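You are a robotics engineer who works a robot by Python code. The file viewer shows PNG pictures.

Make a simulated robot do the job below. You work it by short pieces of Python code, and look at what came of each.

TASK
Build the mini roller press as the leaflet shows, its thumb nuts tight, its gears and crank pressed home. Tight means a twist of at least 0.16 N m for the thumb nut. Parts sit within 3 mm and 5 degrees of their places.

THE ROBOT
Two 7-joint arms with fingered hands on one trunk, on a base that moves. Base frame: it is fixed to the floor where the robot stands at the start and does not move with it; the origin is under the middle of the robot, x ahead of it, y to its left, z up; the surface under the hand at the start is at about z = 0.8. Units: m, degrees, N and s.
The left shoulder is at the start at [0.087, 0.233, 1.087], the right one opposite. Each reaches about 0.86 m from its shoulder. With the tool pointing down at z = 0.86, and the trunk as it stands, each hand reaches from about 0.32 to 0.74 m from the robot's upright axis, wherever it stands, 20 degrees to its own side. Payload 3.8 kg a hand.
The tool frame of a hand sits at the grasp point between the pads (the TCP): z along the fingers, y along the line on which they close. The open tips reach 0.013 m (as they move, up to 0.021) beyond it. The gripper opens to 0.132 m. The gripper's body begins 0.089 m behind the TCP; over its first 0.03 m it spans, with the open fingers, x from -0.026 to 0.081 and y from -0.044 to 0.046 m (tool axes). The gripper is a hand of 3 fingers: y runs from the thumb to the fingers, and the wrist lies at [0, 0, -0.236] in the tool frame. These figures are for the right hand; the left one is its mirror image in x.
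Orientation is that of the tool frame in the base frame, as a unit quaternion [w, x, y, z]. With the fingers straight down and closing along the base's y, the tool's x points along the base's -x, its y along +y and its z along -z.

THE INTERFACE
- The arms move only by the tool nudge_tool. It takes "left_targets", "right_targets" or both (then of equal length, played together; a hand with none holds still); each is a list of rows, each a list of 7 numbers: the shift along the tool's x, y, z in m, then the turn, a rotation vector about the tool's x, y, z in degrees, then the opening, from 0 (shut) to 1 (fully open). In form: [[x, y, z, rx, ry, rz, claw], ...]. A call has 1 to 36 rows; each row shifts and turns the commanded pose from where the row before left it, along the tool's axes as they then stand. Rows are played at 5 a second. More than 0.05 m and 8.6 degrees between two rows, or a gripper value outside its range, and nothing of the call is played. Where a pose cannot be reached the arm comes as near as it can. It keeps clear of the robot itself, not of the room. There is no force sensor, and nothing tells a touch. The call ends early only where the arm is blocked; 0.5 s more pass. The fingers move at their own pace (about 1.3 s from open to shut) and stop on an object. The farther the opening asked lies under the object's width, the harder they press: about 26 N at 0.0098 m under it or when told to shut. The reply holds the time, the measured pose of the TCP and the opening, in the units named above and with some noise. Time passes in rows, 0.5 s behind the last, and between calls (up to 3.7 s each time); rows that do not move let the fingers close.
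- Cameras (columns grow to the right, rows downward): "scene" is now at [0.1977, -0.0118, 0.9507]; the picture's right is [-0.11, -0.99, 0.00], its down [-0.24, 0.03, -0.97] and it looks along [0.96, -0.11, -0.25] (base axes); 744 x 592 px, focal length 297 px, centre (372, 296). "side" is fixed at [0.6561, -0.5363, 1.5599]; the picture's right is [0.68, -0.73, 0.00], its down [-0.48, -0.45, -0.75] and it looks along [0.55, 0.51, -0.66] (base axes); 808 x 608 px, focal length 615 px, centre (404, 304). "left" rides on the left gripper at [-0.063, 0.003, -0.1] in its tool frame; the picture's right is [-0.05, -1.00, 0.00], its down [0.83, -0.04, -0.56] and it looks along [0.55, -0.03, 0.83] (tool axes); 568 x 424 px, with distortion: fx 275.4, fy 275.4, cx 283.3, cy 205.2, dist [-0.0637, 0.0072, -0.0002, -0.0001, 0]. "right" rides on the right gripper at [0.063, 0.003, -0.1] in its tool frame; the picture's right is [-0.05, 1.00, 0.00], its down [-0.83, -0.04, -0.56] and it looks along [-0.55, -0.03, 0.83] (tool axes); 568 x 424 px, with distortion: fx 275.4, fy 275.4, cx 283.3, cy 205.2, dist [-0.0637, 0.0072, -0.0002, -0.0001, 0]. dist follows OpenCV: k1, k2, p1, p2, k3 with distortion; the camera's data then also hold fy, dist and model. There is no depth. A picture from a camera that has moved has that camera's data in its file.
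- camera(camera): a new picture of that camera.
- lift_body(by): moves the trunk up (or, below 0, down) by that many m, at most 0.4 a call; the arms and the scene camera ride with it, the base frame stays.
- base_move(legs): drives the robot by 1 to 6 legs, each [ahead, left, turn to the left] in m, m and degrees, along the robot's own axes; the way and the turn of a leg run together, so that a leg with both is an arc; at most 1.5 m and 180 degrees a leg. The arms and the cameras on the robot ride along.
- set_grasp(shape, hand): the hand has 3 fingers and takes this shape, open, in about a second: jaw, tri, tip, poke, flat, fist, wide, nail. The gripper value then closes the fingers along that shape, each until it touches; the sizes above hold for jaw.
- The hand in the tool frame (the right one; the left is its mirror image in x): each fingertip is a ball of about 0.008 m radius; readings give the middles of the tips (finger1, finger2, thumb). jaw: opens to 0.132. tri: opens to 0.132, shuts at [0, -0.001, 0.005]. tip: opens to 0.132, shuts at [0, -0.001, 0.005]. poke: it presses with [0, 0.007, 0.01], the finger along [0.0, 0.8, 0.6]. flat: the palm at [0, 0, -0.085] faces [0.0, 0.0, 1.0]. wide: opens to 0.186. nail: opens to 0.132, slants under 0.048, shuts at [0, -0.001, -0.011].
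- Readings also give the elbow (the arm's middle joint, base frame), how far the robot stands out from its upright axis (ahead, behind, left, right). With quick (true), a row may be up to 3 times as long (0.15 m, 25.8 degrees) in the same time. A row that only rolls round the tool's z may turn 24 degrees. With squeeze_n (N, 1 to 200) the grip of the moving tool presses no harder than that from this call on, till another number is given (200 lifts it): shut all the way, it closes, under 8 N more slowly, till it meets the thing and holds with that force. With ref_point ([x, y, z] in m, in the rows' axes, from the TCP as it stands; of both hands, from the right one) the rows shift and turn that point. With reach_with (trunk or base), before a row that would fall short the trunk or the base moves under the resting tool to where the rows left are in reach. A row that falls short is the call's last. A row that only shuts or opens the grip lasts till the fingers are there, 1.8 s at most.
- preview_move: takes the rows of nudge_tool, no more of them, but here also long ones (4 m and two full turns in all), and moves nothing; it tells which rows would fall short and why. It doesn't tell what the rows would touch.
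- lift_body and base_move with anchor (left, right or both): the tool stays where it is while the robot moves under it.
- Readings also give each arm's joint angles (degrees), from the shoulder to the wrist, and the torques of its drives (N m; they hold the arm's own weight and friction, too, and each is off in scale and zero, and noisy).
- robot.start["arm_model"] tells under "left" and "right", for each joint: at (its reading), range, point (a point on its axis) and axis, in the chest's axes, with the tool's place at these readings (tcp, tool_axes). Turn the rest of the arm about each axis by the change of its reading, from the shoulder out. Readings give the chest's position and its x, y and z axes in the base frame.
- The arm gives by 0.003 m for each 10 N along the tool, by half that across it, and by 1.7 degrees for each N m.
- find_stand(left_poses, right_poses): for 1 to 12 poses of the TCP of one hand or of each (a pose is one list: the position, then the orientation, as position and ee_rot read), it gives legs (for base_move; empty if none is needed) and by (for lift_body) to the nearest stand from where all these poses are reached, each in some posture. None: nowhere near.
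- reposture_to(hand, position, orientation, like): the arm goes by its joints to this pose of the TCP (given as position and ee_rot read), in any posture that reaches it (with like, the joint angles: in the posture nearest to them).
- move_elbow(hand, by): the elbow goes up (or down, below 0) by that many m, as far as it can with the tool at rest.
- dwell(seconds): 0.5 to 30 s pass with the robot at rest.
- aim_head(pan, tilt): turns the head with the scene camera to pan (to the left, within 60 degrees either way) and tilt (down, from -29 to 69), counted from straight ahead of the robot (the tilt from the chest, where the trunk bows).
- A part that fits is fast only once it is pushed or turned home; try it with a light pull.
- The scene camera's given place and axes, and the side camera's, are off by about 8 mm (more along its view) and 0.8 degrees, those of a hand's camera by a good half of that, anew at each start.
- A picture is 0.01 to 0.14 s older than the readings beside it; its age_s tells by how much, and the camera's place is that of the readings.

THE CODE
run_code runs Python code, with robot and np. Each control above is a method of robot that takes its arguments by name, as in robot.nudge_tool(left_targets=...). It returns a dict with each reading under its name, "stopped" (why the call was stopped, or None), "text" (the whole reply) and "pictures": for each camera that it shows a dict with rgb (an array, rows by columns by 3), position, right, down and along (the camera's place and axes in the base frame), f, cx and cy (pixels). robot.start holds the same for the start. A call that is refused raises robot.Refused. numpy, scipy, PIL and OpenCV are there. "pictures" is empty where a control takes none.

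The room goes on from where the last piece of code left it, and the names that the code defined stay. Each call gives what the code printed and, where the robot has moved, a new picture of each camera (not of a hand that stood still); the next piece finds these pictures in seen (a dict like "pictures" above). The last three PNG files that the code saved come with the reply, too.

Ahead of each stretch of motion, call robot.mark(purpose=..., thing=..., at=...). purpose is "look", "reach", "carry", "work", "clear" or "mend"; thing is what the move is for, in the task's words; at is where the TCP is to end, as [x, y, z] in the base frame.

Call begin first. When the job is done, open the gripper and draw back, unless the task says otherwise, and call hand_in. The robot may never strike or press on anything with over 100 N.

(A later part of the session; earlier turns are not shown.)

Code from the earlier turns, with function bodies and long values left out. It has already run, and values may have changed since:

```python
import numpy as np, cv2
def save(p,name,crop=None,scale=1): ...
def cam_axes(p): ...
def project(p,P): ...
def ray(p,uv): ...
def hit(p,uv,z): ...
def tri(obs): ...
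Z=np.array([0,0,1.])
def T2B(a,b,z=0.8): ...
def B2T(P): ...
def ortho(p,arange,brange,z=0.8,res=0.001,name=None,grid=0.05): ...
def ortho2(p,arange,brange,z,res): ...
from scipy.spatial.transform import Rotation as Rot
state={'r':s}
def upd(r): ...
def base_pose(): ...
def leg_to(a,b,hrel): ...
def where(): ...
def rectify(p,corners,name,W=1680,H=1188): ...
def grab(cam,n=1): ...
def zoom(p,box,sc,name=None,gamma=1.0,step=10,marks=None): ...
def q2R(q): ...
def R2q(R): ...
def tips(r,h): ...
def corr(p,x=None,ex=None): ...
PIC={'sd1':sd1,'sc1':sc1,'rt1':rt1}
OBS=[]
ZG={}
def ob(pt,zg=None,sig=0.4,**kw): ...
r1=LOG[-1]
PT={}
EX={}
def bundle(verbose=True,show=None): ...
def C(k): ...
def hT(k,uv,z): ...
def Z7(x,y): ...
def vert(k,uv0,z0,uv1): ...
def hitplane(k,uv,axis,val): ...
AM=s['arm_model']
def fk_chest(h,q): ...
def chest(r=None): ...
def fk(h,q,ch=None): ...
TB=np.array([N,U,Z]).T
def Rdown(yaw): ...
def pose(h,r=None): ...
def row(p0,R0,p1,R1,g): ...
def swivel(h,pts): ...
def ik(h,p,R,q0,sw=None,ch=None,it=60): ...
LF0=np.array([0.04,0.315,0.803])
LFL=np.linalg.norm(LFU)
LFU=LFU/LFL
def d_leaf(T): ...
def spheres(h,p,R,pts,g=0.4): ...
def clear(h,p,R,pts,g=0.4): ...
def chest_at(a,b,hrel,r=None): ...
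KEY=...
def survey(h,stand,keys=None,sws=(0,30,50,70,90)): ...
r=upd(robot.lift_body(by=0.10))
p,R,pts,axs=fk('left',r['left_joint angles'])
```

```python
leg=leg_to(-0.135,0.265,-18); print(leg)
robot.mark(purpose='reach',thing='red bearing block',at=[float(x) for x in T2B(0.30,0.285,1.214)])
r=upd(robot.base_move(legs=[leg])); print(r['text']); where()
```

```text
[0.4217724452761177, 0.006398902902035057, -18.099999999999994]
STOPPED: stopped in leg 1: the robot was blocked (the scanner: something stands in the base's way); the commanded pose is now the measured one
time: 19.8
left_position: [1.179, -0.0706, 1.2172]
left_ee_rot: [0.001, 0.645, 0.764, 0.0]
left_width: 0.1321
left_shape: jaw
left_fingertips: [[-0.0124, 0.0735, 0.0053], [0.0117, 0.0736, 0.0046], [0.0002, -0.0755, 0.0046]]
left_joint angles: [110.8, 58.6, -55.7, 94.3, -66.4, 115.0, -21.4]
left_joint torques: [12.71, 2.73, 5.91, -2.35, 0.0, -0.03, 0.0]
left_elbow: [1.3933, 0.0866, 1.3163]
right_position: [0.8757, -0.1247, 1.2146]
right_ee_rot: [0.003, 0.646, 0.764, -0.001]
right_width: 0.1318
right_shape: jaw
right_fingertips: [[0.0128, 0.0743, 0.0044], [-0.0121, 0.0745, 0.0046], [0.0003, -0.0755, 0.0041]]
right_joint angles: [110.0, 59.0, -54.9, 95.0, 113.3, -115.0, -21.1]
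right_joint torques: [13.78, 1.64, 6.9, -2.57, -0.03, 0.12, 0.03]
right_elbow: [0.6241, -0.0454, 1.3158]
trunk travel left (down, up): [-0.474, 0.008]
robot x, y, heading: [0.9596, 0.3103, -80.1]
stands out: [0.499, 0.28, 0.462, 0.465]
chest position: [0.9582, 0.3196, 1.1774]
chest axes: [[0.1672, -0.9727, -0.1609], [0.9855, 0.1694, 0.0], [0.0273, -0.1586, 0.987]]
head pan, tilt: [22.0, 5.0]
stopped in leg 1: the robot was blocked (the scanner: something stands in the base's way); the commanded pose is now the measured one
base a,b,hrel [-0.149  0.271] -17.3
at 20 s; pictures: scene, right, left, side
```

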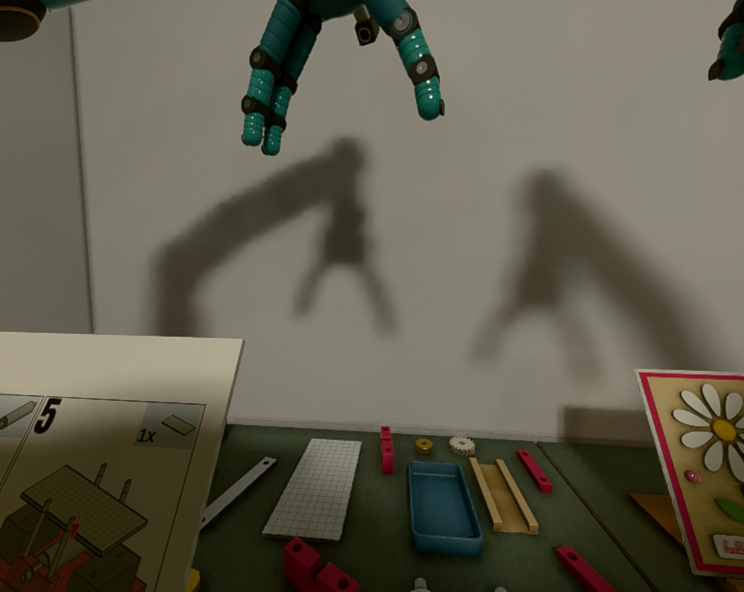

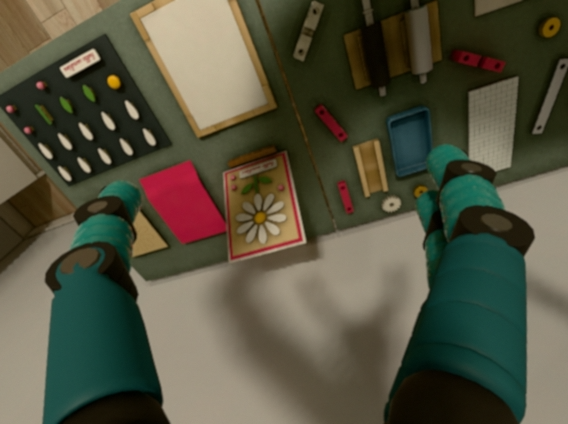

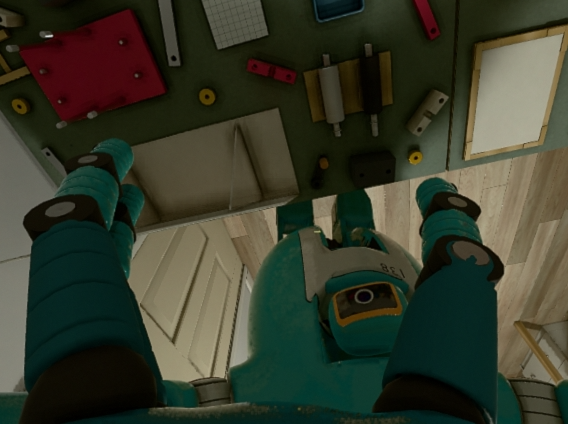

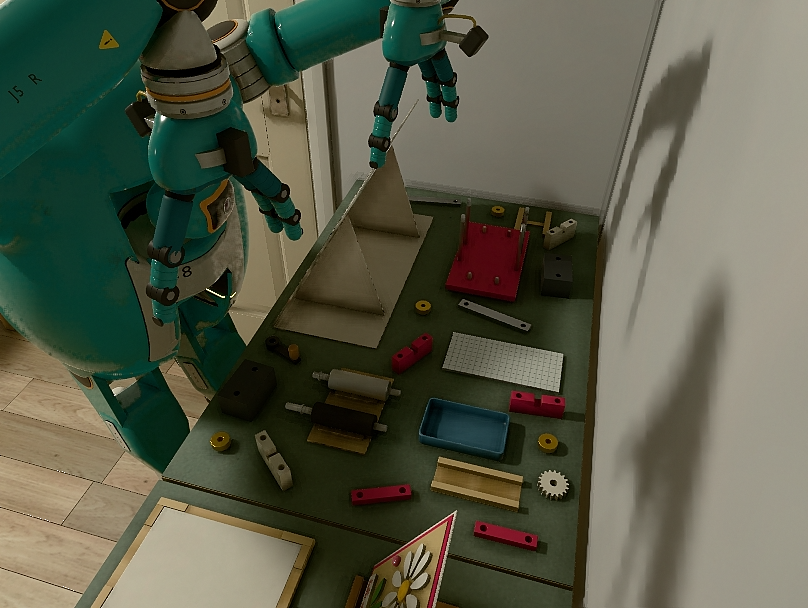

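```python
PIC['lt3']=grab('left',6); PIC['rt3']=grab('right',6); PIC['sc3']=grab('scene',6); PIC['sd3']=grab('side',4); r3=state['r']
P=np.array([PT[k] for k in PT if not k.startswith(('lf1','lf2','lth','rf','rth'))])
zoom(PIC['lt3'],(0,0,230,200),6.5,'a.png',0.6)
zoom(PIC['lt3'],(200,0,470,200),5.5,'b.png',0.6,marks=project(C('lt3'),P))
zoom(PIC['sc3'],(180,410,630,592),3.5,'c.png',0.7,step=20,marks=project(C('sc3'),P));
```

```text
at 20 s; pictures: a.png, b.png, c.png
```

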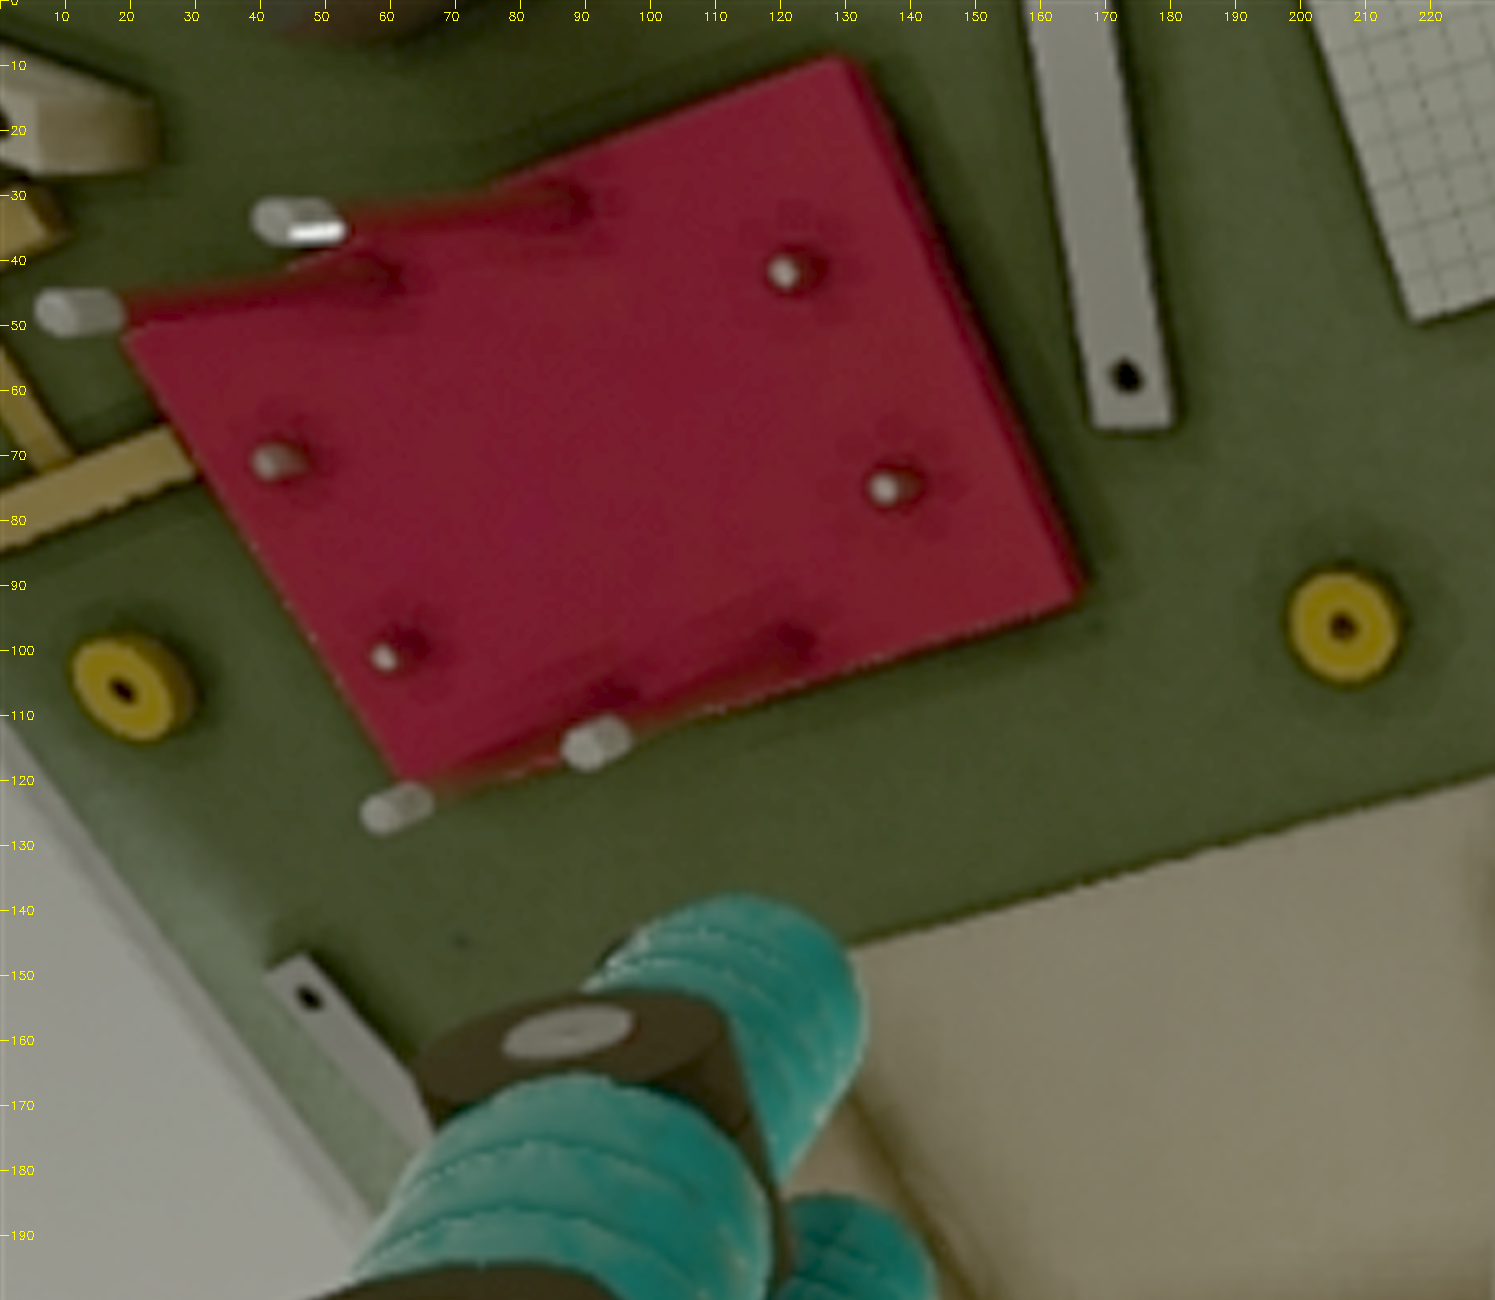

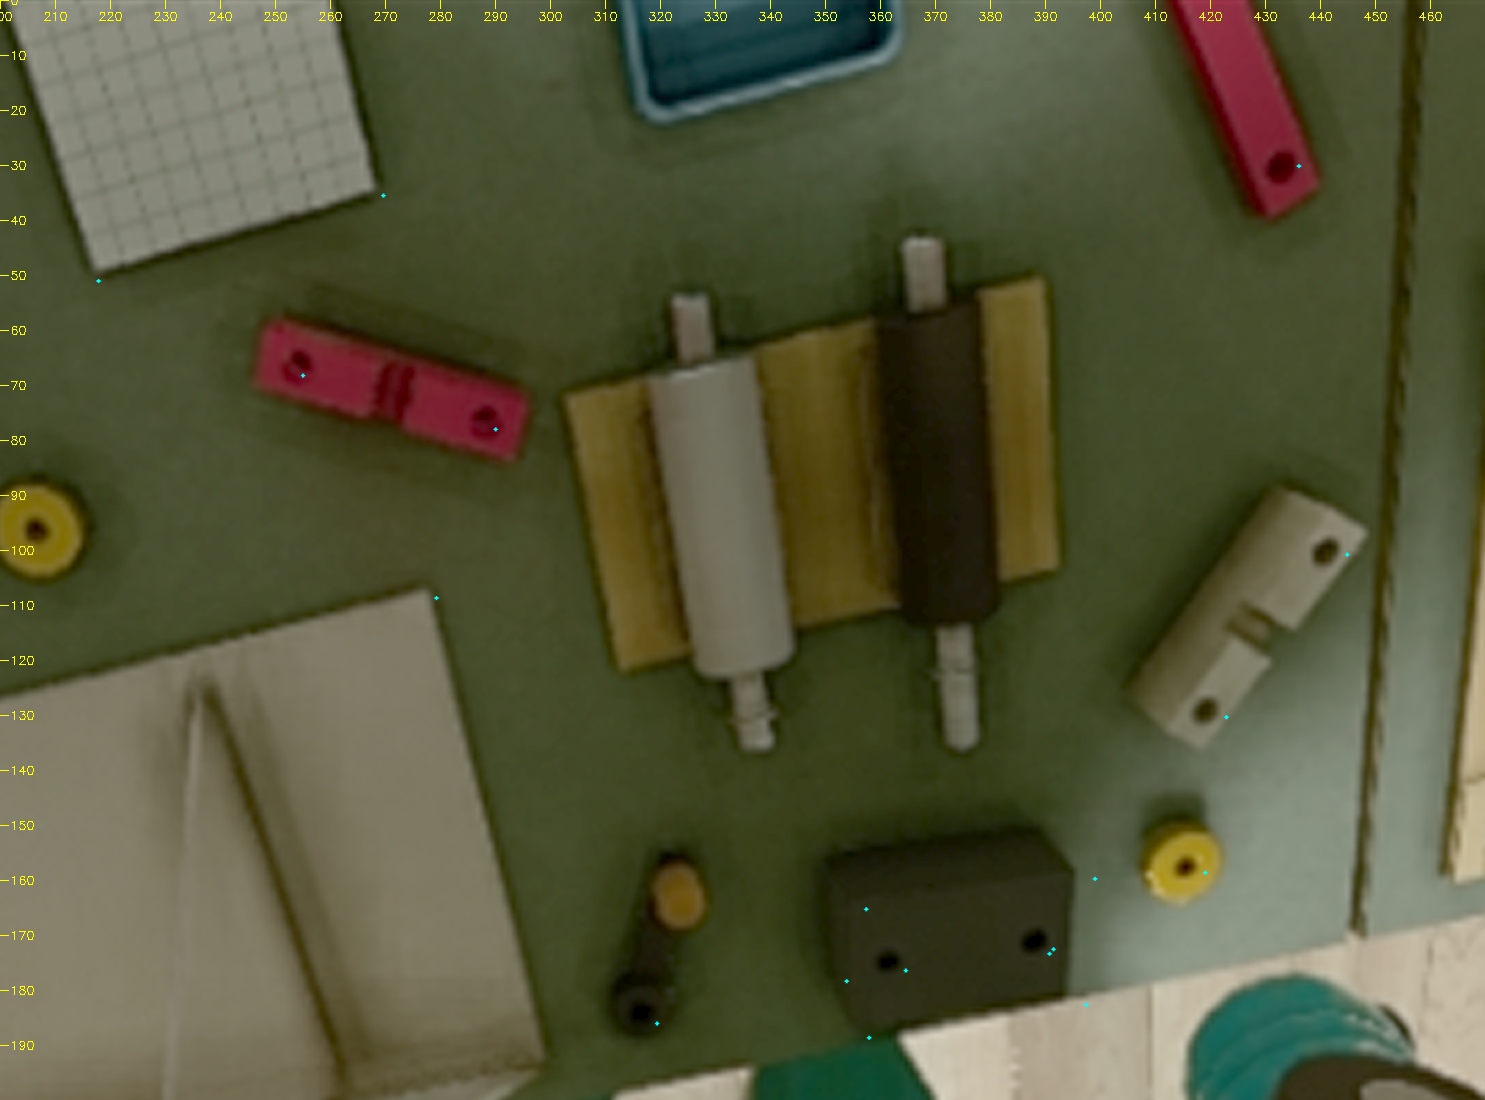

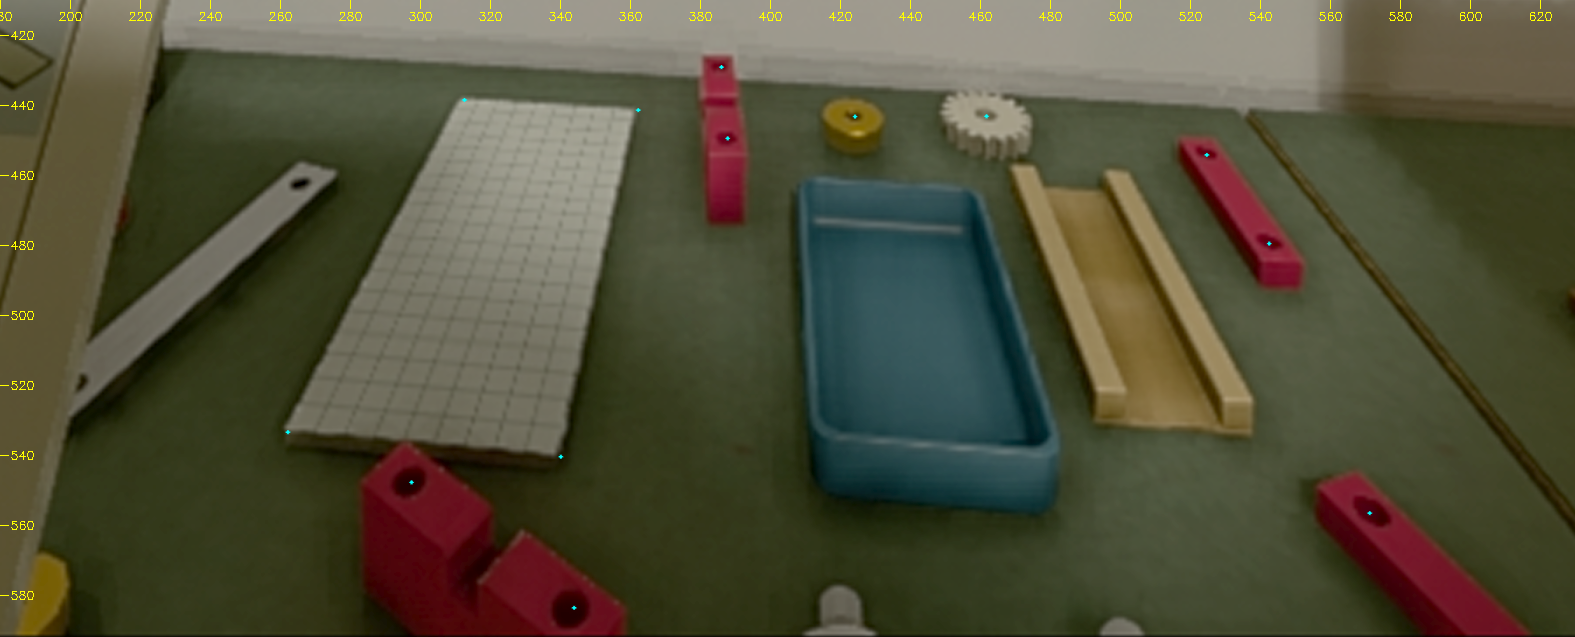

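```python
def blob(p,uv,r=4,dark=True,it=3):
    im=p['rgb'].astype(float).sum(2); u,v=uv
    for _ in range(it):
        S=8; n=int(r*S); g=np.arange(-n,n+1)/S; X,Y=np.meshgrid(g,g)
        pa=cv2.remap(im.astype(np.float32),(u+X).astype(np.float32),(v+Y).astype(np.float32),cv2.INTER_CUBIC)
        rr=np.hypot(X,Y); m=rr<=r
        if not dark: pa=-pa
        bg=np.median(pa[(rr>0.85*r)&m]); lo=np.percentile(pa[m],3); w=(pa<(bg+lo)/2)&m
        nl,lab=cv2.connectedComponents(w.astype(np.uint8))
        if nl<2: return None
        k=min(range(1,nl),key=lambda i:rr[lab==i].min()-0.0005*(lab==i).sum()); w=lab==k
        u,v=u+X[w].mean(),v+Y[w].mean()
    return np.array([u,v])
def obb(k,pt,uv=None,r=4,zg=None,sig=0.3):
    if uv is None: uv=project(C(k),PT[pt])
    w=blob(PIC[k],uv,r)
    OBS.append((k,pt,w,sig))
    if zg: ZG[pt]=zg
    return w.round(1)
A=lambda x,y:(x/6.5,y/6.5); B=lambda x,y:(200+x/5.5,y/5.5); Cc=lambda x,y:(180+x/3.5,410+y/3.5)
for pt,uv in dict(rd1b=B(298,364),rd1a=B(486,421),cap1a=B(1281,167),wh1b=B(1325,552),wh1a=B(1205,710),nut1=B(1186,867),dk1a=B(1035,941),dk1b=B(888,961),crank_hub=B(640,1012)).items(): print(pt,obb('lt3',pt,uv,4.2),np.round(uv,1))
ob('bed_fl',lt3=A(1413,323),sc3=Cc(285,431),sig=0.6); ob('bed_fr',lt3=B(378,190),sc3=Cc(561,455),sig=0.6); ob('lf_foot',lt3=B(429,587),sig=0.7)
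ob('bed_bl',sc3=Cc(460,99),sig=0.7); ob('bed_br',sc3=Cc(637,109),sig=0.7)
ob('nut3','nut',lt3=A(1343,625),sd1=Z7(159,876)); ob('nut4','nut',lt3=A(122,690),sd1=Z7(683,204))
ob('tie1a','tie',lt3=A(1127,376),sd1=Z7(461,863)); ob('tie1b','tie',sc3=Cc(300,183),sd1=Z7(860,1015)); ob('tie2b','tie',lt3=A(309,997),sd1=Z7(385,144))
for n,uv,sv in [('postFR',A(586,749),Z7(439,244)),('postFL',A(381,815),Z7(481,132)),('postBR',A(273,219),Z7(860,313)),('postBL',A(57,312),Z7(888,193))]: ob(n,'post',lt3=uv,sd1=sv,sig=0.6)
for n,uv,sv in [('pegFR',A(884,489),Z7(486,649)),('pegBR',A(783,272),Z7(677,684)),('pegFL',A(385,657),Z7(590,325)),('pegBL',A(267,463),Z7(764,354))]: ob(n,'peg',lt3=uv,sd1=sv,sig=0.6)
ob('plFR','plate',lt3=A(1075,602),sd1=Z7(316,722),sig=0.7); ob('plBR','plate',lt3=A(831,53),sd1=Z7(805,812),sig=0.7); ob('plBL','plate',lt3=A(122,340),sd1=Z7(907,355),sig=0.7)
for pt,r_ in dict(rd1a=8,rd1b=7,cap1b=7,cap2a=5,cap2b=4,rd2a=3.5).items(): print(pt,obb('sc3',pt,None,r_))
ob('nut2',sc3=Cc(853,116),sig=0.6); ob('gearw',sc3=Cc(986,115),sig=0.6)
ob('dk2a','dk',sd1=Z7(1105,664)); ob('dk2b','dk',sd1=Z7(1105,546)); ob('wh2a','wh',sd1=Z7(1062,359)); ob('wh2b','wh',sd1=Z7(1193,290))
for pt in['nut3','rd1a','rd1b','wh1a','wh1b','tie1a','tie1b','gearw','cap1a','cap1b']:
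    if pt not in PT: PT[pt]=tri([(C(o[0]),o[2]) for o in OBS if o[1]==pt])[0]
    print(pt,project(C('rt3'),PT[pt]).round(1),obb('rt3',pt,None,3.5,sig=0.4))
bundle(show=['post','peg','pl','rd','dk2','wh','tie','nut','cap','gear'])
```

```text
rd1b [254.1  66.1] [254.2  66.2]
rd1a [288.4  76.6] [288.4  76.5]
cap1a [432.8  30.3] [432.9  30.4]
wh1b [440.9 100.3] [440.9 100.4]
wh1a [419.1 129.1] [419.1 129.1]
nut1 [415.5 157.5] [415.6 157.6]
dk1a [387.9 171.1] [388.2 171.1]
dk1b [361.3 174.8] [361.5 174.7]
crank_hub [316.4 184.3] [316.4 184. ]
rd1a [342.8 584. ]
rd1b [296.8 547.6]
cap1b [572.  556.1]
cap2a [542.6 479.1]
cap2b [524.5 453.6]
rd2a [387.5 449.5]
nut3 [549.7  27.1] [551.  27.]
rd1a [465.   56.3] [465.9  57.7]
rd1b [496.5  63.9] [496.9  65.4]
wh1a [314.3   8.7] [314.3  11.3]
wh1b [299.9  50.3] [300.3  51. ]
tie1a [560.9  66.2] [562.3  66. ]
tie1b [538.5 126. ] [538.8 127.2]
gearw [390.9 203.4] [391.2 204.3]
cap1a [320.7 110.8] [321.4 111.9]
cap1b [340.  133.5] [340.3 134.5]
side [-0.1  3.6  5.6] [-0.38  0.68 -0.12] sd [2.5 2.2 2.2] [0.12 0.13 0.11]
scene [ 5.1 -0.8 -8.8] [ 0.24 -0.5  -0.3 ] sd [1.2 1.6 1.2] [0.19 0.17 0.16]
left [ 2.1  3.7 -7.4] [-0.1   0.23 -0.37] sd [1.7 2.  1.6] [0.2  0.15 0.15]
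right [ 3.1  0.7 -2.6] [-0.29 -0.24 -0.27] sd [1.3 1.5 1.2] [0.11 0.15 0.11]
{'bed': np.float64(0.8051), 'cap': np.float64(0.8104), 'dk': np.float64(0.8405), 'nut': np.float64(0.813), 'peg': np.float64(0.8268), 'plate': np.float64(0.8157), 'post': np.float64(0.9205), 'rd': np.float64(0.8311), 'table': np.float64(0.7999), 'tie': np.float64(0.8075), 'wh': np.float64(0.8372)}
lt3 rms 0.13 ex [ 0.   0.1 -0.1] [-0.    0.01 -0.02] []
rt1 rms 0.22 ex [0.1 0.2 0. ] [-0.03  0.01  0.02] []
rt3 rms 0.22 ex [-0.1 -0.2 -0.1] [ 0.02 -0.02 -0.03] []
sc1 rms 0.17 ex [-0.1 -0.3 -0.8] [ 0.03 -0.03  0.02] []
sc3 rms 0.12 ex [0.3 0.3 0.7] [-0.01  0.01 -0.03] []
sd1 rms 0.17 ex [-0.  0.  0.] [-0.  0. -0.] []
cap1a [0.293  0.0378 0.8104] [1.3 1.4 1.6]
cap1b [0.3465 0.06   0.8104] [1.4 1.5 1.6]
cap2a [0.4621 0.0353 0.8104] [1.6 1.7 1.6]
cap2b [0.5202 0.036  0.8104] [1.8 1.8 1.6]
dk2a [0.51   0.554  0.8405] [3.1 1.9 1.3]
dk2b [0.5056 0.6066 0.8405] [3.3 1.9 1.3]
gearw [0.544  0.1289 0.8088] [1.9 1.8 1.7]
nut1 [0.0697 0.0675 0.813 ] [1.1 1.3 1.5]
nut2 [0.5299 0.1938 0.813 ] [2.  1.7 1.5]
nut3 [0.2825 0.4329 0.813 ] [1.8 1.4 1.5]
nut4 [0.3636 0.7898 0.813 ] [3.3 2.1 1.5]
pegBL [0.4012 0.6924 0.8268] [3.3 2.1 2.3]
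pegBR [0.4007 0.5318 0.8268] [2.6 1.8 2.3]
pegFL [0.3488 0.6931 0.8268] [3.1 2.2 2.3]
pegFR [0.3482 0.5323 0.8268] [2.4 1.8 2.3]
plBL [0.4404 0.7205 0.8157] [3.7 2.2 2.5]
plBR [0.4407 0.5017 0.8157] [2.6 1.8 2.5]
plFR [0.308  0.5015 0.8157] [2.4 1.9 2.5]
postBL [0.4308 0.639  0.9205] [3.2 1.9 2.2]
postBR [0.431  0.581  0.9205] [2.9 1.8 2.2]
postFL [0.3187 0.6392 0.9205] [2.8 2.2 2.2]
postFR [0.3185 0.5805 0.9205] [2.5 2.  2.2]
rd1a [0.2805 0.2835 0.831 ] [1.4 1.3 1.4]
rd1b [0.3095 0.3341 0.831 ] [1.5 1.3 1.4]
rd2a [0.4774 0.2526 0.8311] [1.8 1.6 1.4]
rd2b [0.5353 0.2581 0.8311] [2.  1.7 1.4]
tie1a [0.3558 0.4657 0.8075] [1.9 1.5 1.6]
tie1b [0.4642 0.4369 0.8074] [2.2 1.6 1.6]
tie2b [0.2646 0.8057 0.8075] [3.  2.2 1.6]
wh1a [0.1394 0.0706 0.8372] [1.1 1.3 1.5]
wh1b [0.1835 0.0336 0.8372] [1.2 1.3 1.5]
wh2a [0.4861 0.6992 0.8372] [3.8 2.1 1.5]
wh2b [0.5205 0.7465 0.8372] [4.1 2.2 1.5]
at 20 s; pictures: none, as the robot has not moved
```

```python
from scipy.spatial.transform import Slerp
GR={'left':1.0,'right':1.0}
def rotv(R0,R1): return Rot.from_matrix(R0.T@R1).as_rotvec()
def path(h,wps,v=0.04,w=8.0,vend=None,blend=0.04,start=None,g0=None):
    """wps: list of (p,R,g). returns list of absolute (p,R,g) poses, one per row, on a rounded path"""
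    p0,R0=start or pose(h); K=[(p0,R0,GR[h] if g0 is None else g0)]
    for p,R,g in wps: K.append((np.array(p,float),K[-1][1] if R is None else R,K[-1][2] if g is None else g))
    seg=[max(np.linalg.norm(b[0]-a[0])/v,np.degrees(np.linalg.norm(rotv(a[1],b[1])))/w,abs(b[2]-a[2])/0.15,1e-6) for a,b in zip(K,K[1:])]
    S=np.r_[0,np.cumsum(seg)]; P=np.array([k[0] for k in K]); G=np.array([k[2] for k in K]); sl=Slerp(S,Rot.from_matrix([k[1] for k in K]))
    lin=lambda t:np.array([np.interp(t,S,P[:,i]) for i in range(3)])
    def pos(t):
        for i in range(1,len(K)-1):
            d=min(blend/v,0.45*seg[i-1],0.45*seg[i])
            if abs(t-S[i])<d:
                u=(t-S[i]+d)/(2*d); return (1-u)**2*lin(S[i]-d)+2*u*(1-u)*P[i]+u*u*lin(S[i]+d)
        return lin(t)
    L=S[-1]; ve=0.25 if vend is None else vend/v
    ts=np.linspace(0,L,2001); sp=np.minimum(1,np.minimum(np.sqrt(0.35**2+2*0.35*ts),np.sqrt(ve**2+2*0.25*(L-ts))))
    tt=np.r_[0,np.cumsum(np.diff(ts)/sp[1:])]; n=max(1,int(np.ceil(tt[-1])))
    ss=np.clip(np.interp(np.linspace(0,tt[-1],n+1)[1:],tt,ts),0,L)
    return [(pos(t),sl(t).as_matrix(),float(np.interp(t,S,G))) for t in ss]
def rows_of(h,poses,start=None):
    p,R=start or pose(h); out=[]
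    for p1,R1,g in poses: out.append(row(p,R,p1,R1,min(1,max(0,g)))); p,R=p1,R1
    return out
def sim(h,poses,keep=None,show=True):
    q=np.array(state['r'][h+'_joint angles']); worst={}; mx=0
    for i,(p,R,g) in enumerate(poses):
        q1,e,pts=ik(h,p,R,q,keep); mx=max(mx,np.abs(q1-q).max()); q=q1; c=clear(h,p,R,pts,g)
        for k,vv in c.items():
            if k not in worst or vv[0]<worst[k][0]: worst[k]=(float(vv[0]),vv[1],i)
        if e>0.002: worst['short']=(round(e,3),i)
    if show: print('sim',h,len(poses),'rows; q',q.round(0),'sw %.0f'%swivel(h,pts),'maxdq %.0f'%mx,worst)
    return q,worst
def status(h):
    r=state['r']; p,R=pose(h); q=r[h+'_joint angles']; _,_,pts,_=fk(h,q); Rt=TB.T@R
    print(h,'t=%.1f'%r['time'],'TCP',B2T(p).round(4),'yaw %.1f tilt %.1f'%(np.degrees(np.arctan2(-Rt[0,1],Rt[1,1])),np.degrees(np.arccos(min(1,-Rt[2,2])))),'w',r[h+'_width'],'q',q,'sw %.0f'%swivel(h,pts),{k:(float(a),b) for k,(a,b) in clear(h,p,R,pts,r[h+'_width']/0.132).items()})
    print('   tips',r[h+'_fingertips'],'tq',r[h+'_joint torques'])
def play(left=None,right=None,**kw):
    L=rows_of('left',left) if left else None; Rr=rows_of('right',right) if right else None
    if L and Rr:
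        n=max(len(L),len(Rr)); L+= [[0]*6+[L[-1][6]]]*(n-len(L)); Rr+=[[0]*6+[Rr[-1][6]]]*(n-len(Rr))
    n=len(L or Rr); k=int(np.ceil(n/36)); m=int(np.ceil(n/k))
    for i in range(0,n,m):
        a={}
        if L: a['left_targets']=L[i:i+m]
        if Rr: a['right_targets']=Rr[i:i+m]
        r=upd(robot.nudge_tool(**a,**kw))
        for h,X in(('left',L),('right',Rr)):
            if X: GR[h]=X[min(n,i+m)-1][6]
        ex=[l for l in r['text'].split('\n') if not l.startswith(('time','left_','right_','trunk travel','robot x','stands out','chest','head pan'))]
        if ex: print(ex)
        if r.get('stopped'): break
    for h,X in(('left',left),('right',right)):
        if X:
            status(h); p,R=pose(h); print('   err mm',((p-X[-1][0])@TB*1000).round(1),'deg',np.degrees(rotv(X[-1][1],R)).round(2))
    return r
def mark(purpose,thing,p): robot.mark(purpose=purpose,thing=thing,at=[round(float(x),4) for x in p])
def center_yaw(a,b):
    A,Bq=B2T(PT[a]),B2T(PT[b]); d=Bq-A; return (A+Bq)/2,np.degrees(np.arctan2(d[1],d[0]))
c,y=center_yaw('rd1a','rd1b'); print(c,y)
PL=path('left',[(T2B(c[0],c[1],1.02),Rdown(y),0.6)]); sim('left',PL)
PR=path('right',[(T2B(-0.02,-0.17,1.13),Rdown(-35),1.0)]); sim('right',PR)
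mark('reach','red bearing block',PL[-1][0]); play(PL,PR);
```

```text
[0.2949644  0.3088398  0.83104464] 60.18788028221612
sim left 12 rows; q [ 95.  65. -71. 114. -79.  90.  57.] sw 5 maxdq 8 {'leaf': (0.043, 'fing', 10), 'back': (0.216, 'cam', 2), 'far': (0.183, 'elbow', 10)}
sim right 9 rows; q [ 85. 120. -51. 129. 123. -98. -36.] sw 5 maxdq 9 {'leaf': (0.278, 'fing', 0), 'back': (0.366, 'hand', 0), 'far': (0.703, 'upper', 0)}
["left joints allow a turn about the tool's z of: [230.0, -120.0]", "right joints allow a turn about the tool's z of: [210.0, -140.0]"]
left t=22.7 TCP [0.2958 0.3084 1.0199] yaw 60.1 tilt 0.1 w 0.0799 q [103.0, 66.8, -80.8, 113.6, -76.0, 84.4, 55.5] sw 12 {'leaf': (0.044, 'fing'), 'back': (0.232, 'fing'), 'far': (0.183, 'elbow')}
   tips [[-0.0114, 0.0461, 0.0051], [0.0126, 0.0458, 0.0052], [0.0002, -0.0487, 0.0037]] tq [12.27, 2.83, 6.77, -1.94, 0.03, 0.02, -0.04]
   err mm [ 0.8 -0.4 -0.1] deg [0.   0.11 0.14]
right t=22.7 TCP [-0.0213 -0.1697  1.1304] yaw -35.1 tilt 0.1 w 0.1318 q [102.3, 118.6, -66.6, 130.3, 121.8, -100.5, -33.8] sw 1 {'leaf': (0.419, 'upper'), 'back': (0.555, 'fing'), 'far': (0.704, 'upper')}
   tips [[0.0128, 0.0743, 0.0044], [-0.0121, 0.0745, 0.0046], [0.0003, -0.0755, 0.0041]] tq [2.97, -1.16, 5.6, -2.82, -0.01, 0.13, 0.01]
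   err mm [-1.3  0.3  0.4] deg [0.09 0.08 0.07]
at 23 s; pictures: scene, right, left, side
```

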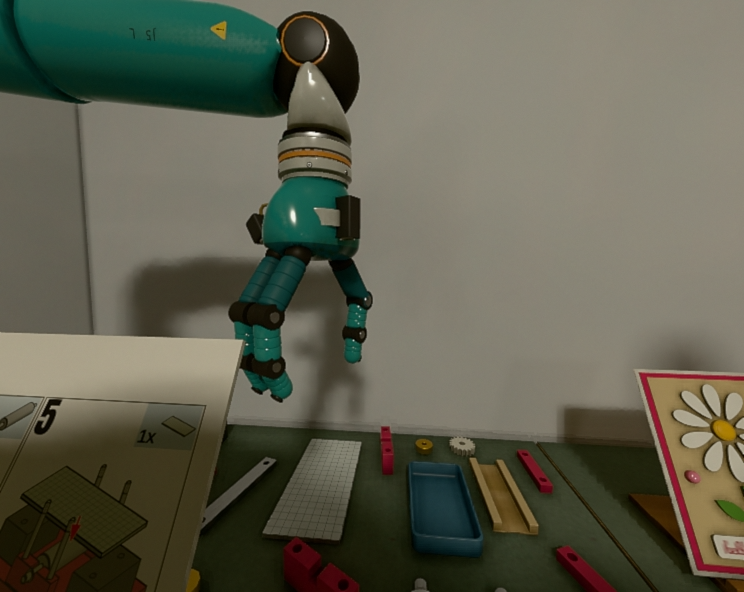

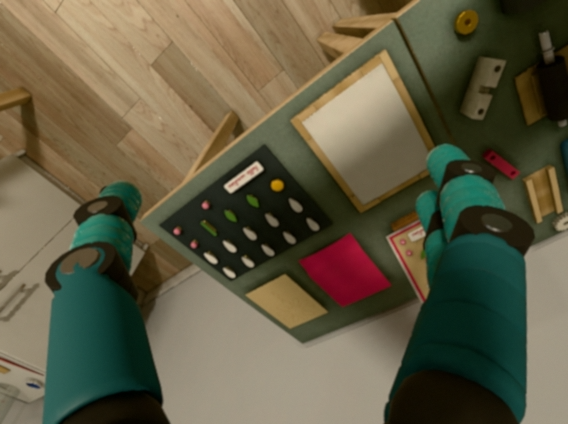

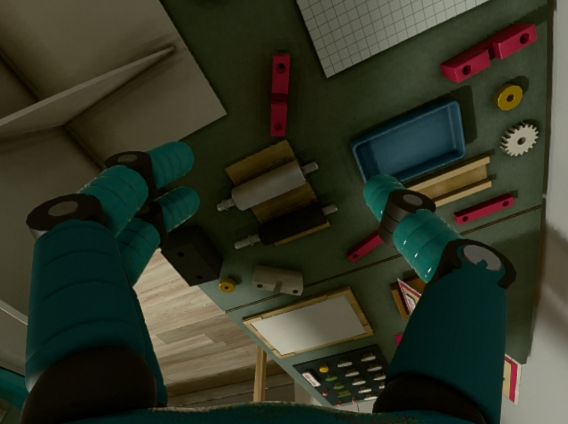

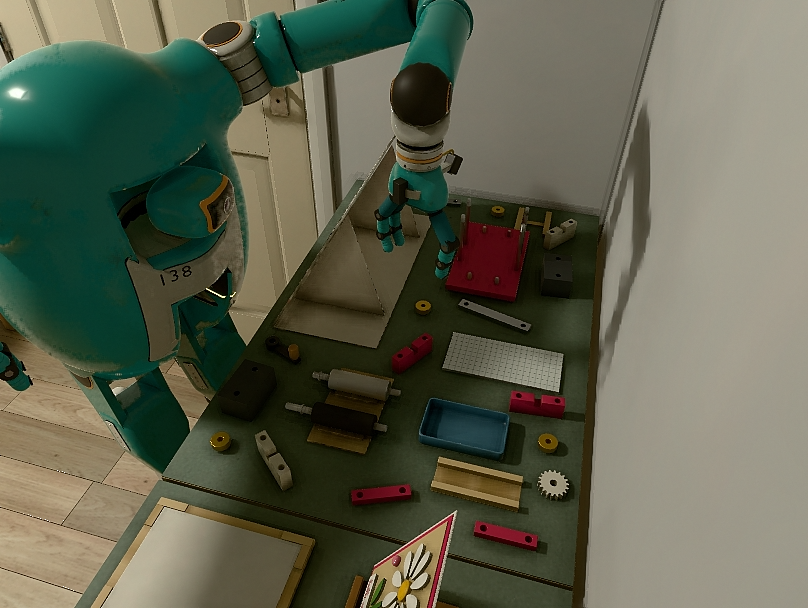

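```python
def auto(k,pts,hr=0.0045,tol=3.5,sig=0.3):
    out={}
    for pt in pts:
        p=C(k); uv=project(p,PT[pt]); d=(PT[pt]-p['position'])@p['along']; r=max(3,1.55*hr*p['f']/d)
        H,W=p['rgb'].shape[:2]
        if d<0 or not(r<uv[0]<W-r and r<uv[1]<H-r): continue
        w=blob(p,uv,r)
        if w is not None and np.linalg.norm(w-uv)<tol: OBS.append((k,pt,w,sig)); out[pt]=(w-uv).round(1).tolist()
        else: out[pt]=None
    print(k,out)
PIC['lt4']=grab('left',6)
auto('lt4',['rd1a','rd1b','rd2a','rd2b','nut2','gearw','nut1','wh1a','wh1b','dk1a','dk1b','cap2a','cap2b','cap1a'])
zoom(PIC['lt4'],(150,20,560,310),3.7,'a.png',0.6,step=20,marks=[o[2] for o in OBS if o[0]=='lt4'])
bundle(show=['rd','post'])
c,y=center_yaw('rd1a','rd1b')
for sw in(12,25,35,45):
    print(sw); sim('left',path('left',[(T2B(c[0],c[1],0.826),Rdown(y),0.35),(T2B(c[0]+0.02,c[1]+0.03,0.96),None,0.1),(T2B(0.3186,0.61,0.96),Rdown(90),None),(T2B(0.3186,0.61,0.84),None,None)]),keep=sw)
```

```text
lt4 {'rd1a': [-0.3, 1.4], 'rd1b': [0.0, -1.3], 'rd2a': [0.9, 0.9], 'rd2b': [1.2, 0.7], 'nut2': [1.2, 1.0], 'gearw': [1.0, 1.4], 'nut1': [-0.9, 1.2], 'wh1a': [-0.7, 1.3], 'wh1b': [-0.1, 1.4], 'dk1a': [-1.0, 1.4], 'dk1b': [-0.9, 1.5], 'cap2a': [0.6, 1.3], 'cap2b': [0.8, 1.3], 'cap1a': [-0.2, 1.3]}
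side [0.4 2.9 7.1] [-0.42  0.61 -0.1 ] sd [2.2 1.8 1.7] [0.1  0.12 0.08]
scene [ 5.2 -1.1 -8.8] [ 0.23 -0.5  -0.34] sd [1.1 1.5 1.1] [0.18 0.16 0.14]
left [ 1.7  3.6 -5.4] [-0.05  0.32 -0.38] sd [1.  1.2 1. ] [0.13 0.11 0.1 ]
right [ 3.5  0.7 -2.6] [-0.28 -0.27 -0.29] sd [1.2 1.3 1.2] [0.1  0.13 0.11]
{'bed': np.float64(0.8057), 'cap': np.float64(0.8111), 'dk': np.float64(0.8411), 'nut': np.float64(0.8137), 'peg': np.float64(0.8274), 'plate': np.float64(0.8163), 'post': np.float64(0.9209), 'rd': np.float64(0.8316), 'table': np.float64(0.8005), 'tie': np.float64(0.8081), 'wh': np.float64(0.8377)}
lt3 rms 0.14 ex [ 0.1  0.4 -0.7] [-0.03  0.01  0.03] []
lt4 rms 0.22 ex [-0.1 -0.3  0.6] [ 0.03  0.01 -0.04] [('rd1b', array([-0.1,  1. ]))]
rt1 rms 0.22 ex [0.1 0.3 0.1] [-0.05  0.    0.02] []
rt3 rms 0.25 ex [-0.  -0.3 -0.1] [ 0.03 -0.02 -0.04] []
sc1 rms 0.17 ex [-0.1 -0.2 -0.7] [ 0.03 -0.04  0.  ] []
sc3 rms 0.15 ex [0.2 0.2 0.6] [-0.01  0.01 -0.02] []
sd1 rms 0.19 ex [0. 0. 0.] [-0.  0. -0.] []
postBL [0.4296 0.6373 0.9209] [2.4 1.4 2.1]
postBR [0.4298 0.5796 0.9209] [2.1 1.3 2.1]
postFL [0.318  0.6375 0.9209] [2.2 1.7 2.1]
postFR [0.3178 0.5791 0.9209] [1.9 1.5 2.1]
rd1a [0.2798 0.2831 0.8317] [0.8 0.8 1.2]
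rd1b [0.3092 0.3342 0.8314] [0.9 0.8 1.2]
rd2a [0.4764 0.2523 0.8316] [1.  1.  1.2]
rd2b [0.5342 0.2578 0.8316] [1.1 1.1 1.2]
12
sim left 20 rows; q [ 20.  91. -28. 109. -96.  73.  43.] sw 12 maxdq 23 {'leaf': (0.01, 'fore', 19), 'back': (0.216, 'fing', 16), 'far': (0.002, 'elbow', 16)}
25
sim left 20 rows; q [ 47.  98. -63. 111. -90.  61.  44.] sw 25 maxdq 51 {'leaf': (0.036, 'fore', 19), 'back': (0.216, 'fing', 16), 'far': (0.017, 'elbow', 17)}
35
sim left 20 rows; q [  90.   99. -113.  111.  -86.   52.   44.] sw 35 maxdq 35 {'leaf': (0.048, 'fing', 0), 'back': (0.216, 'fing', 16), 'far': (0.029, 'elbow', 15)}
45
sim left 20 rows; q [ 115.   93. -145.  110.  -81.   43.   42.] sw 45 maxdq 47 {'leaf': (0.048, 'fing', 0), 'back': (0.216, 'fing', 16), 'far': (0.031, 'elbow', 15), 'short': (0.002, 15)}
at 23 s; pictures: a.png
```

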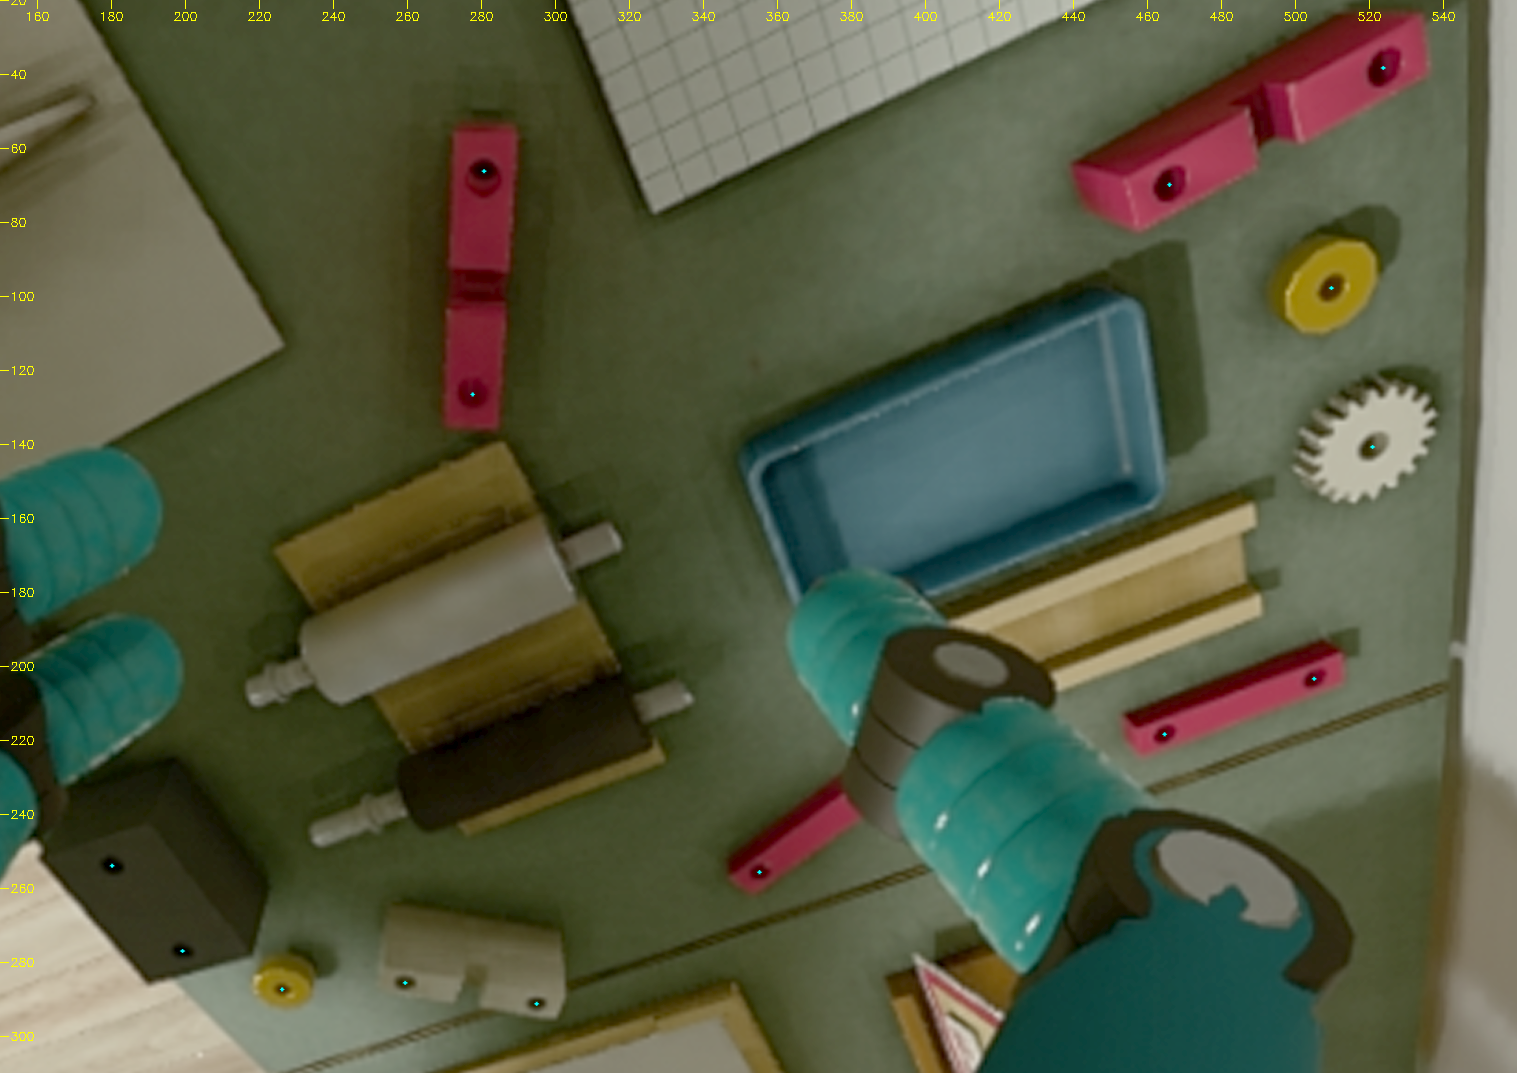

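```python
OBS[:]=[o for o in OBS if not(o[0]=='lt4' and o[1]=='rd1b')]; ob('rd1b',lt4=(280.7,67.3))
def nullv(h,q):
    pp,RR,pts,axs=fk(h,q); J=np.vstack([np.cross(axs,pp-pts).T,0.2*axs.T]); n=np.linalg.svd(J)[2][-1]; return n*np.sign(n[0])
for h in('left','right'):
    q=np.array(state['r'][h+'_joint angles']); n=nullv(h,q); rg=np.array(AM[h]['range']); mid=rg.mean(1)
    print(h,n.round(2),'start',n@(q-r3[h+'_joint angles']),'home',n@(q-AM[h]['at']),'mid',n@(q-mid),'midn',n@((q-mid)/(rg[:,1]-rg[:,0])**2)*1e4)
    for k in('left_elbow',): print(B2T(np.array(state['r'][h+'_elbow'])).round(3))
import inspect
print(robot.move_elbow.__doc__)
```

```text
left [ 0.54  0.06 -0.7   0.01  0.22 -0.4  -0.1 ] start 16.544682591475762 home 4.579797483953474 mid 29.132698663798912 midn 3.3575486875376734
[0.243 0.601 1.275]
right [ 0.72 -0.04 -0.67  0.02 -0.08 -0.1   0.07] start -2.567521630475123 home -17.16188328476688 mid 78.1676673155137 midn 12.253533700002407
[-0.299 -0.25   1.297]
None
at 23 s; pictures: none, as the robot has not moved
```

```python
def simq(h,q,poses,ch=None):
    worst={}; mx=0; sws=[]
    for i,(p,R,g) in enumerate(poses):
        q1,e,pts=ik(h,p,R,q,None,ch); mx=max(mx,np.abs(q1-q).max()); q=q1; c=clear(h,p,R,pts,g); sws.append(swivel(h,pts))
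        for k,vv in c.items():
            if k not in worst or vv[0]<worst[k][0]: worst[k]=(float(vv[0]),vv[1],i)
        if e>0.002: worst['short']=(round(e,3),i)
    print('  q',q.round(0),'sw %.0f'%sws[-1],'maxdq %.0f'%mx,worst); return q
p0,R0=pose('left')
for sw in(25,35,45,55):
    q,e,pts=ik('left',p0,R0,state['r']['left_joint angles'],sw); print(sw,q.round(0),'elbow dz',round(pts[3][2]-state['r']['left_elbow'][2],3))
    A_=path('left',[(T2B(c[0],c[1],0.826),Rdown(y),0.35)]); q=simq('left',q,A_)
    B_=path('left',[(T2B(c[0]+0.02,c[1]+0.03,0.96),None,0.1),(T2B(0.3186,0.61,0.96),Rdown(90),None),(T2B(0.3186,0.61,0.84),None,None)],start=A_[-1][:2]); q=simq('left',q,B_)
    C_=path('left',[(T2B(0.3186,0.61,0.96),None,0.3),(T2B(0.49,0.27,0.96),Rdown(5),None),(T2B(0.505,0.255,0.83),None,None)],start=B_[-1][:2]); q=simq('left',q,C_)
```

```text
25 [ 118.   66. -101.  113.  -69.   73.   52.] elbow dz 0.057
  q [ 100.   55. -111.  110.  -91.   54.   61.] sw 31 maxdq 4 {'leaf': (0.048, 'fing', 0), 'back': (0.233, 'fing', 0), 'far': (0.199, 'elbow', 0)}
  q [  98.   98. -123.  110.  -86.   50.   43.] sw 37 maxdq 7 {'leaf': (0.055, 'fore', 14), 'back': (0.216, 'fing', 11), 'far': (0.021, 'elbow', 10)}
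  q [  92.   27. -100.   34.  -68.   71.  -46.] sw 27 maxdq 10 {'leaf': (0.04, 'upper', 18), 'back': (0.002, 'cam', 18), 'far': (0.022, 'elbow', 2)}
35 [ 129.   64. -115.  113.  -63.   65.   48.] elbow dz 0.094
  q [ 110.   50. -125.  109.  -84.   44.   60.] sw 43 maxdq 4 {'leaf': (0.048, 'fing', 0), 'back': (0.233, 'fing', 0), 'far': (0.218, 'elbow', 0)}
  q [ 113.   94. -142.  110.  -82.   44.   43.] sw 43 maxdq 8 {'leaf': (0.062, 'fore', 14), 'back': (0.216, 'fing', 11), 'far': (0.025, 'elbow', 10)}
  q [  95.   26. -111.   34.  -58.   68.  -47.] sw 37 maxdq 10 {'leaf': (0.047, 'upper', 18), 'back': (0.002, 'cam', 18), 'far': (0.026, 'elbow', 2)}
45 [ 138.   59. -128.  113.  -56.   57.   43.] elbow dz 0.127
  q [ 118.   43. -137.  109.  -75.   33.   57.] sw 56 maxdq 5 {'leaf': (0.048, 'fing', 0), 'back': (0.233, 'fing', 0), 'far': (0.243, 'elbow', 0)}
  q [ 117.   93. -147.  110.  -81.   42.   42.] sw 46 maxdq 8 {'leaf': (0.064, 'fore', 14), 'back': (0.216, 'fing', 11), 'far': (0.028, 'elbow', 10)}
  q [  95.   26. -113.   34.  -55.   68.  -48.] sw 39 maxdq 10 {'leaf': (0.049, 'upper', 18), 'back': (0.002, 'cam', 18), 'far': (0.028, 'elbow', 2)}
55 [ 145.   54. -139.  113.  -47.   50.   36.] elbow dz 0.155
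  q [ 124.   36. -147.  109.  -62.   23.   49.] sw 68 maxdq 6 {'leaf': (0.048, 'fing', 0), 'back': (0.233, 'fing', 0), 'far': (0.256, 'upper', 0)}
  q [ 117.   93. -147.  110.  -81.   42.   42.] sw 46 maxdq 9 {'leaf': (0.064, 'fore', 14), 'back': (0.216, 'fing', 11), 'far': (0.028, 'elbow', 10)}
  q [  95.   26. -113.   34.  -55.   68.  -48.] sw 39 maxdq 10 {'leaf': (0.049, 'upper', 18), 'back': (0.002, 'cam', 18), 'far': (0.028, 'elbow', 2)}
at 23 s; pictures: none, as the robot has not moved
```

```python
bundle(verbose=False)
c,y=center_yaw('rd1a','rd1b'); print(c,y)
mark('reach','red bearing block',T2B(c[0],c[1],0.826))
r=upd(robot.move_elbow(hand='left',by=0.09)); status('left')
PL=path('left',[(T2B(c[0],c[1],0.875),Rdown(y),0.33)]); sim('left',PL)
play(PL);
```

```text
[0.2945536  0.30838093 0.83161732] 60.104606630464936
left t=24.2 TCP [0.2957 0.308  1.0194] yaw 59.9 tilt 0.1 w 0.0781 q [131.3, 63.5, -117.6, 113.5, -62.5, 63.9, 47.5] sw 36 {'leaf': (0.044, 'fing'), 'back': (0.232, 'fing'), 'far': (0.217, 'elbow')}
   tips [[-0.0113, 0.047, 0.0051], [0.0115, 0.0465, 0.0054], [0.0002, -0.0487, 0.0037]] tq [11.48, 0.89, 5.82, -3.19, -0.09, 0.07, 0.04]
sim left 6 rows; q [ 117.   54. -125.  113.  -78.   47.   57.] sw 43 maxdq 4 {'leaf': (0.049, 'fing', 0), 'back': (0.233, 'fing', 0), 'far': (0.221, 'elbow', 0)}
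["left joints allow a turn about the tool's z of: [230.0, -130.0]"]
left t=25.9 TCP [0.2951 0.3091 0.8759] yaw 60.6 tilt 0.1 w 0.0404 q [116.0, 54.0, -123.7, 112.3, -78.5, 47.6, 57.0] sw 42 {'leaf': (0.065, 'hand'), 'back': (0.242, 'fing'), 'far': (0.257, 'upper')}
   tips [[-0.0111, 0.0271, 0.005], [0.0112, 0.027, 0.0047], [-0.0002, -0.0274, 0.0029]] tq [12.58, 2.85, 4.79, -1.54, -0.08, -0.14, 0.06]
   err mm [0.6 0.7 0.9] deg [ 0.    0.11 -0.52]
at 26 s; pictures: scene, left, side
```

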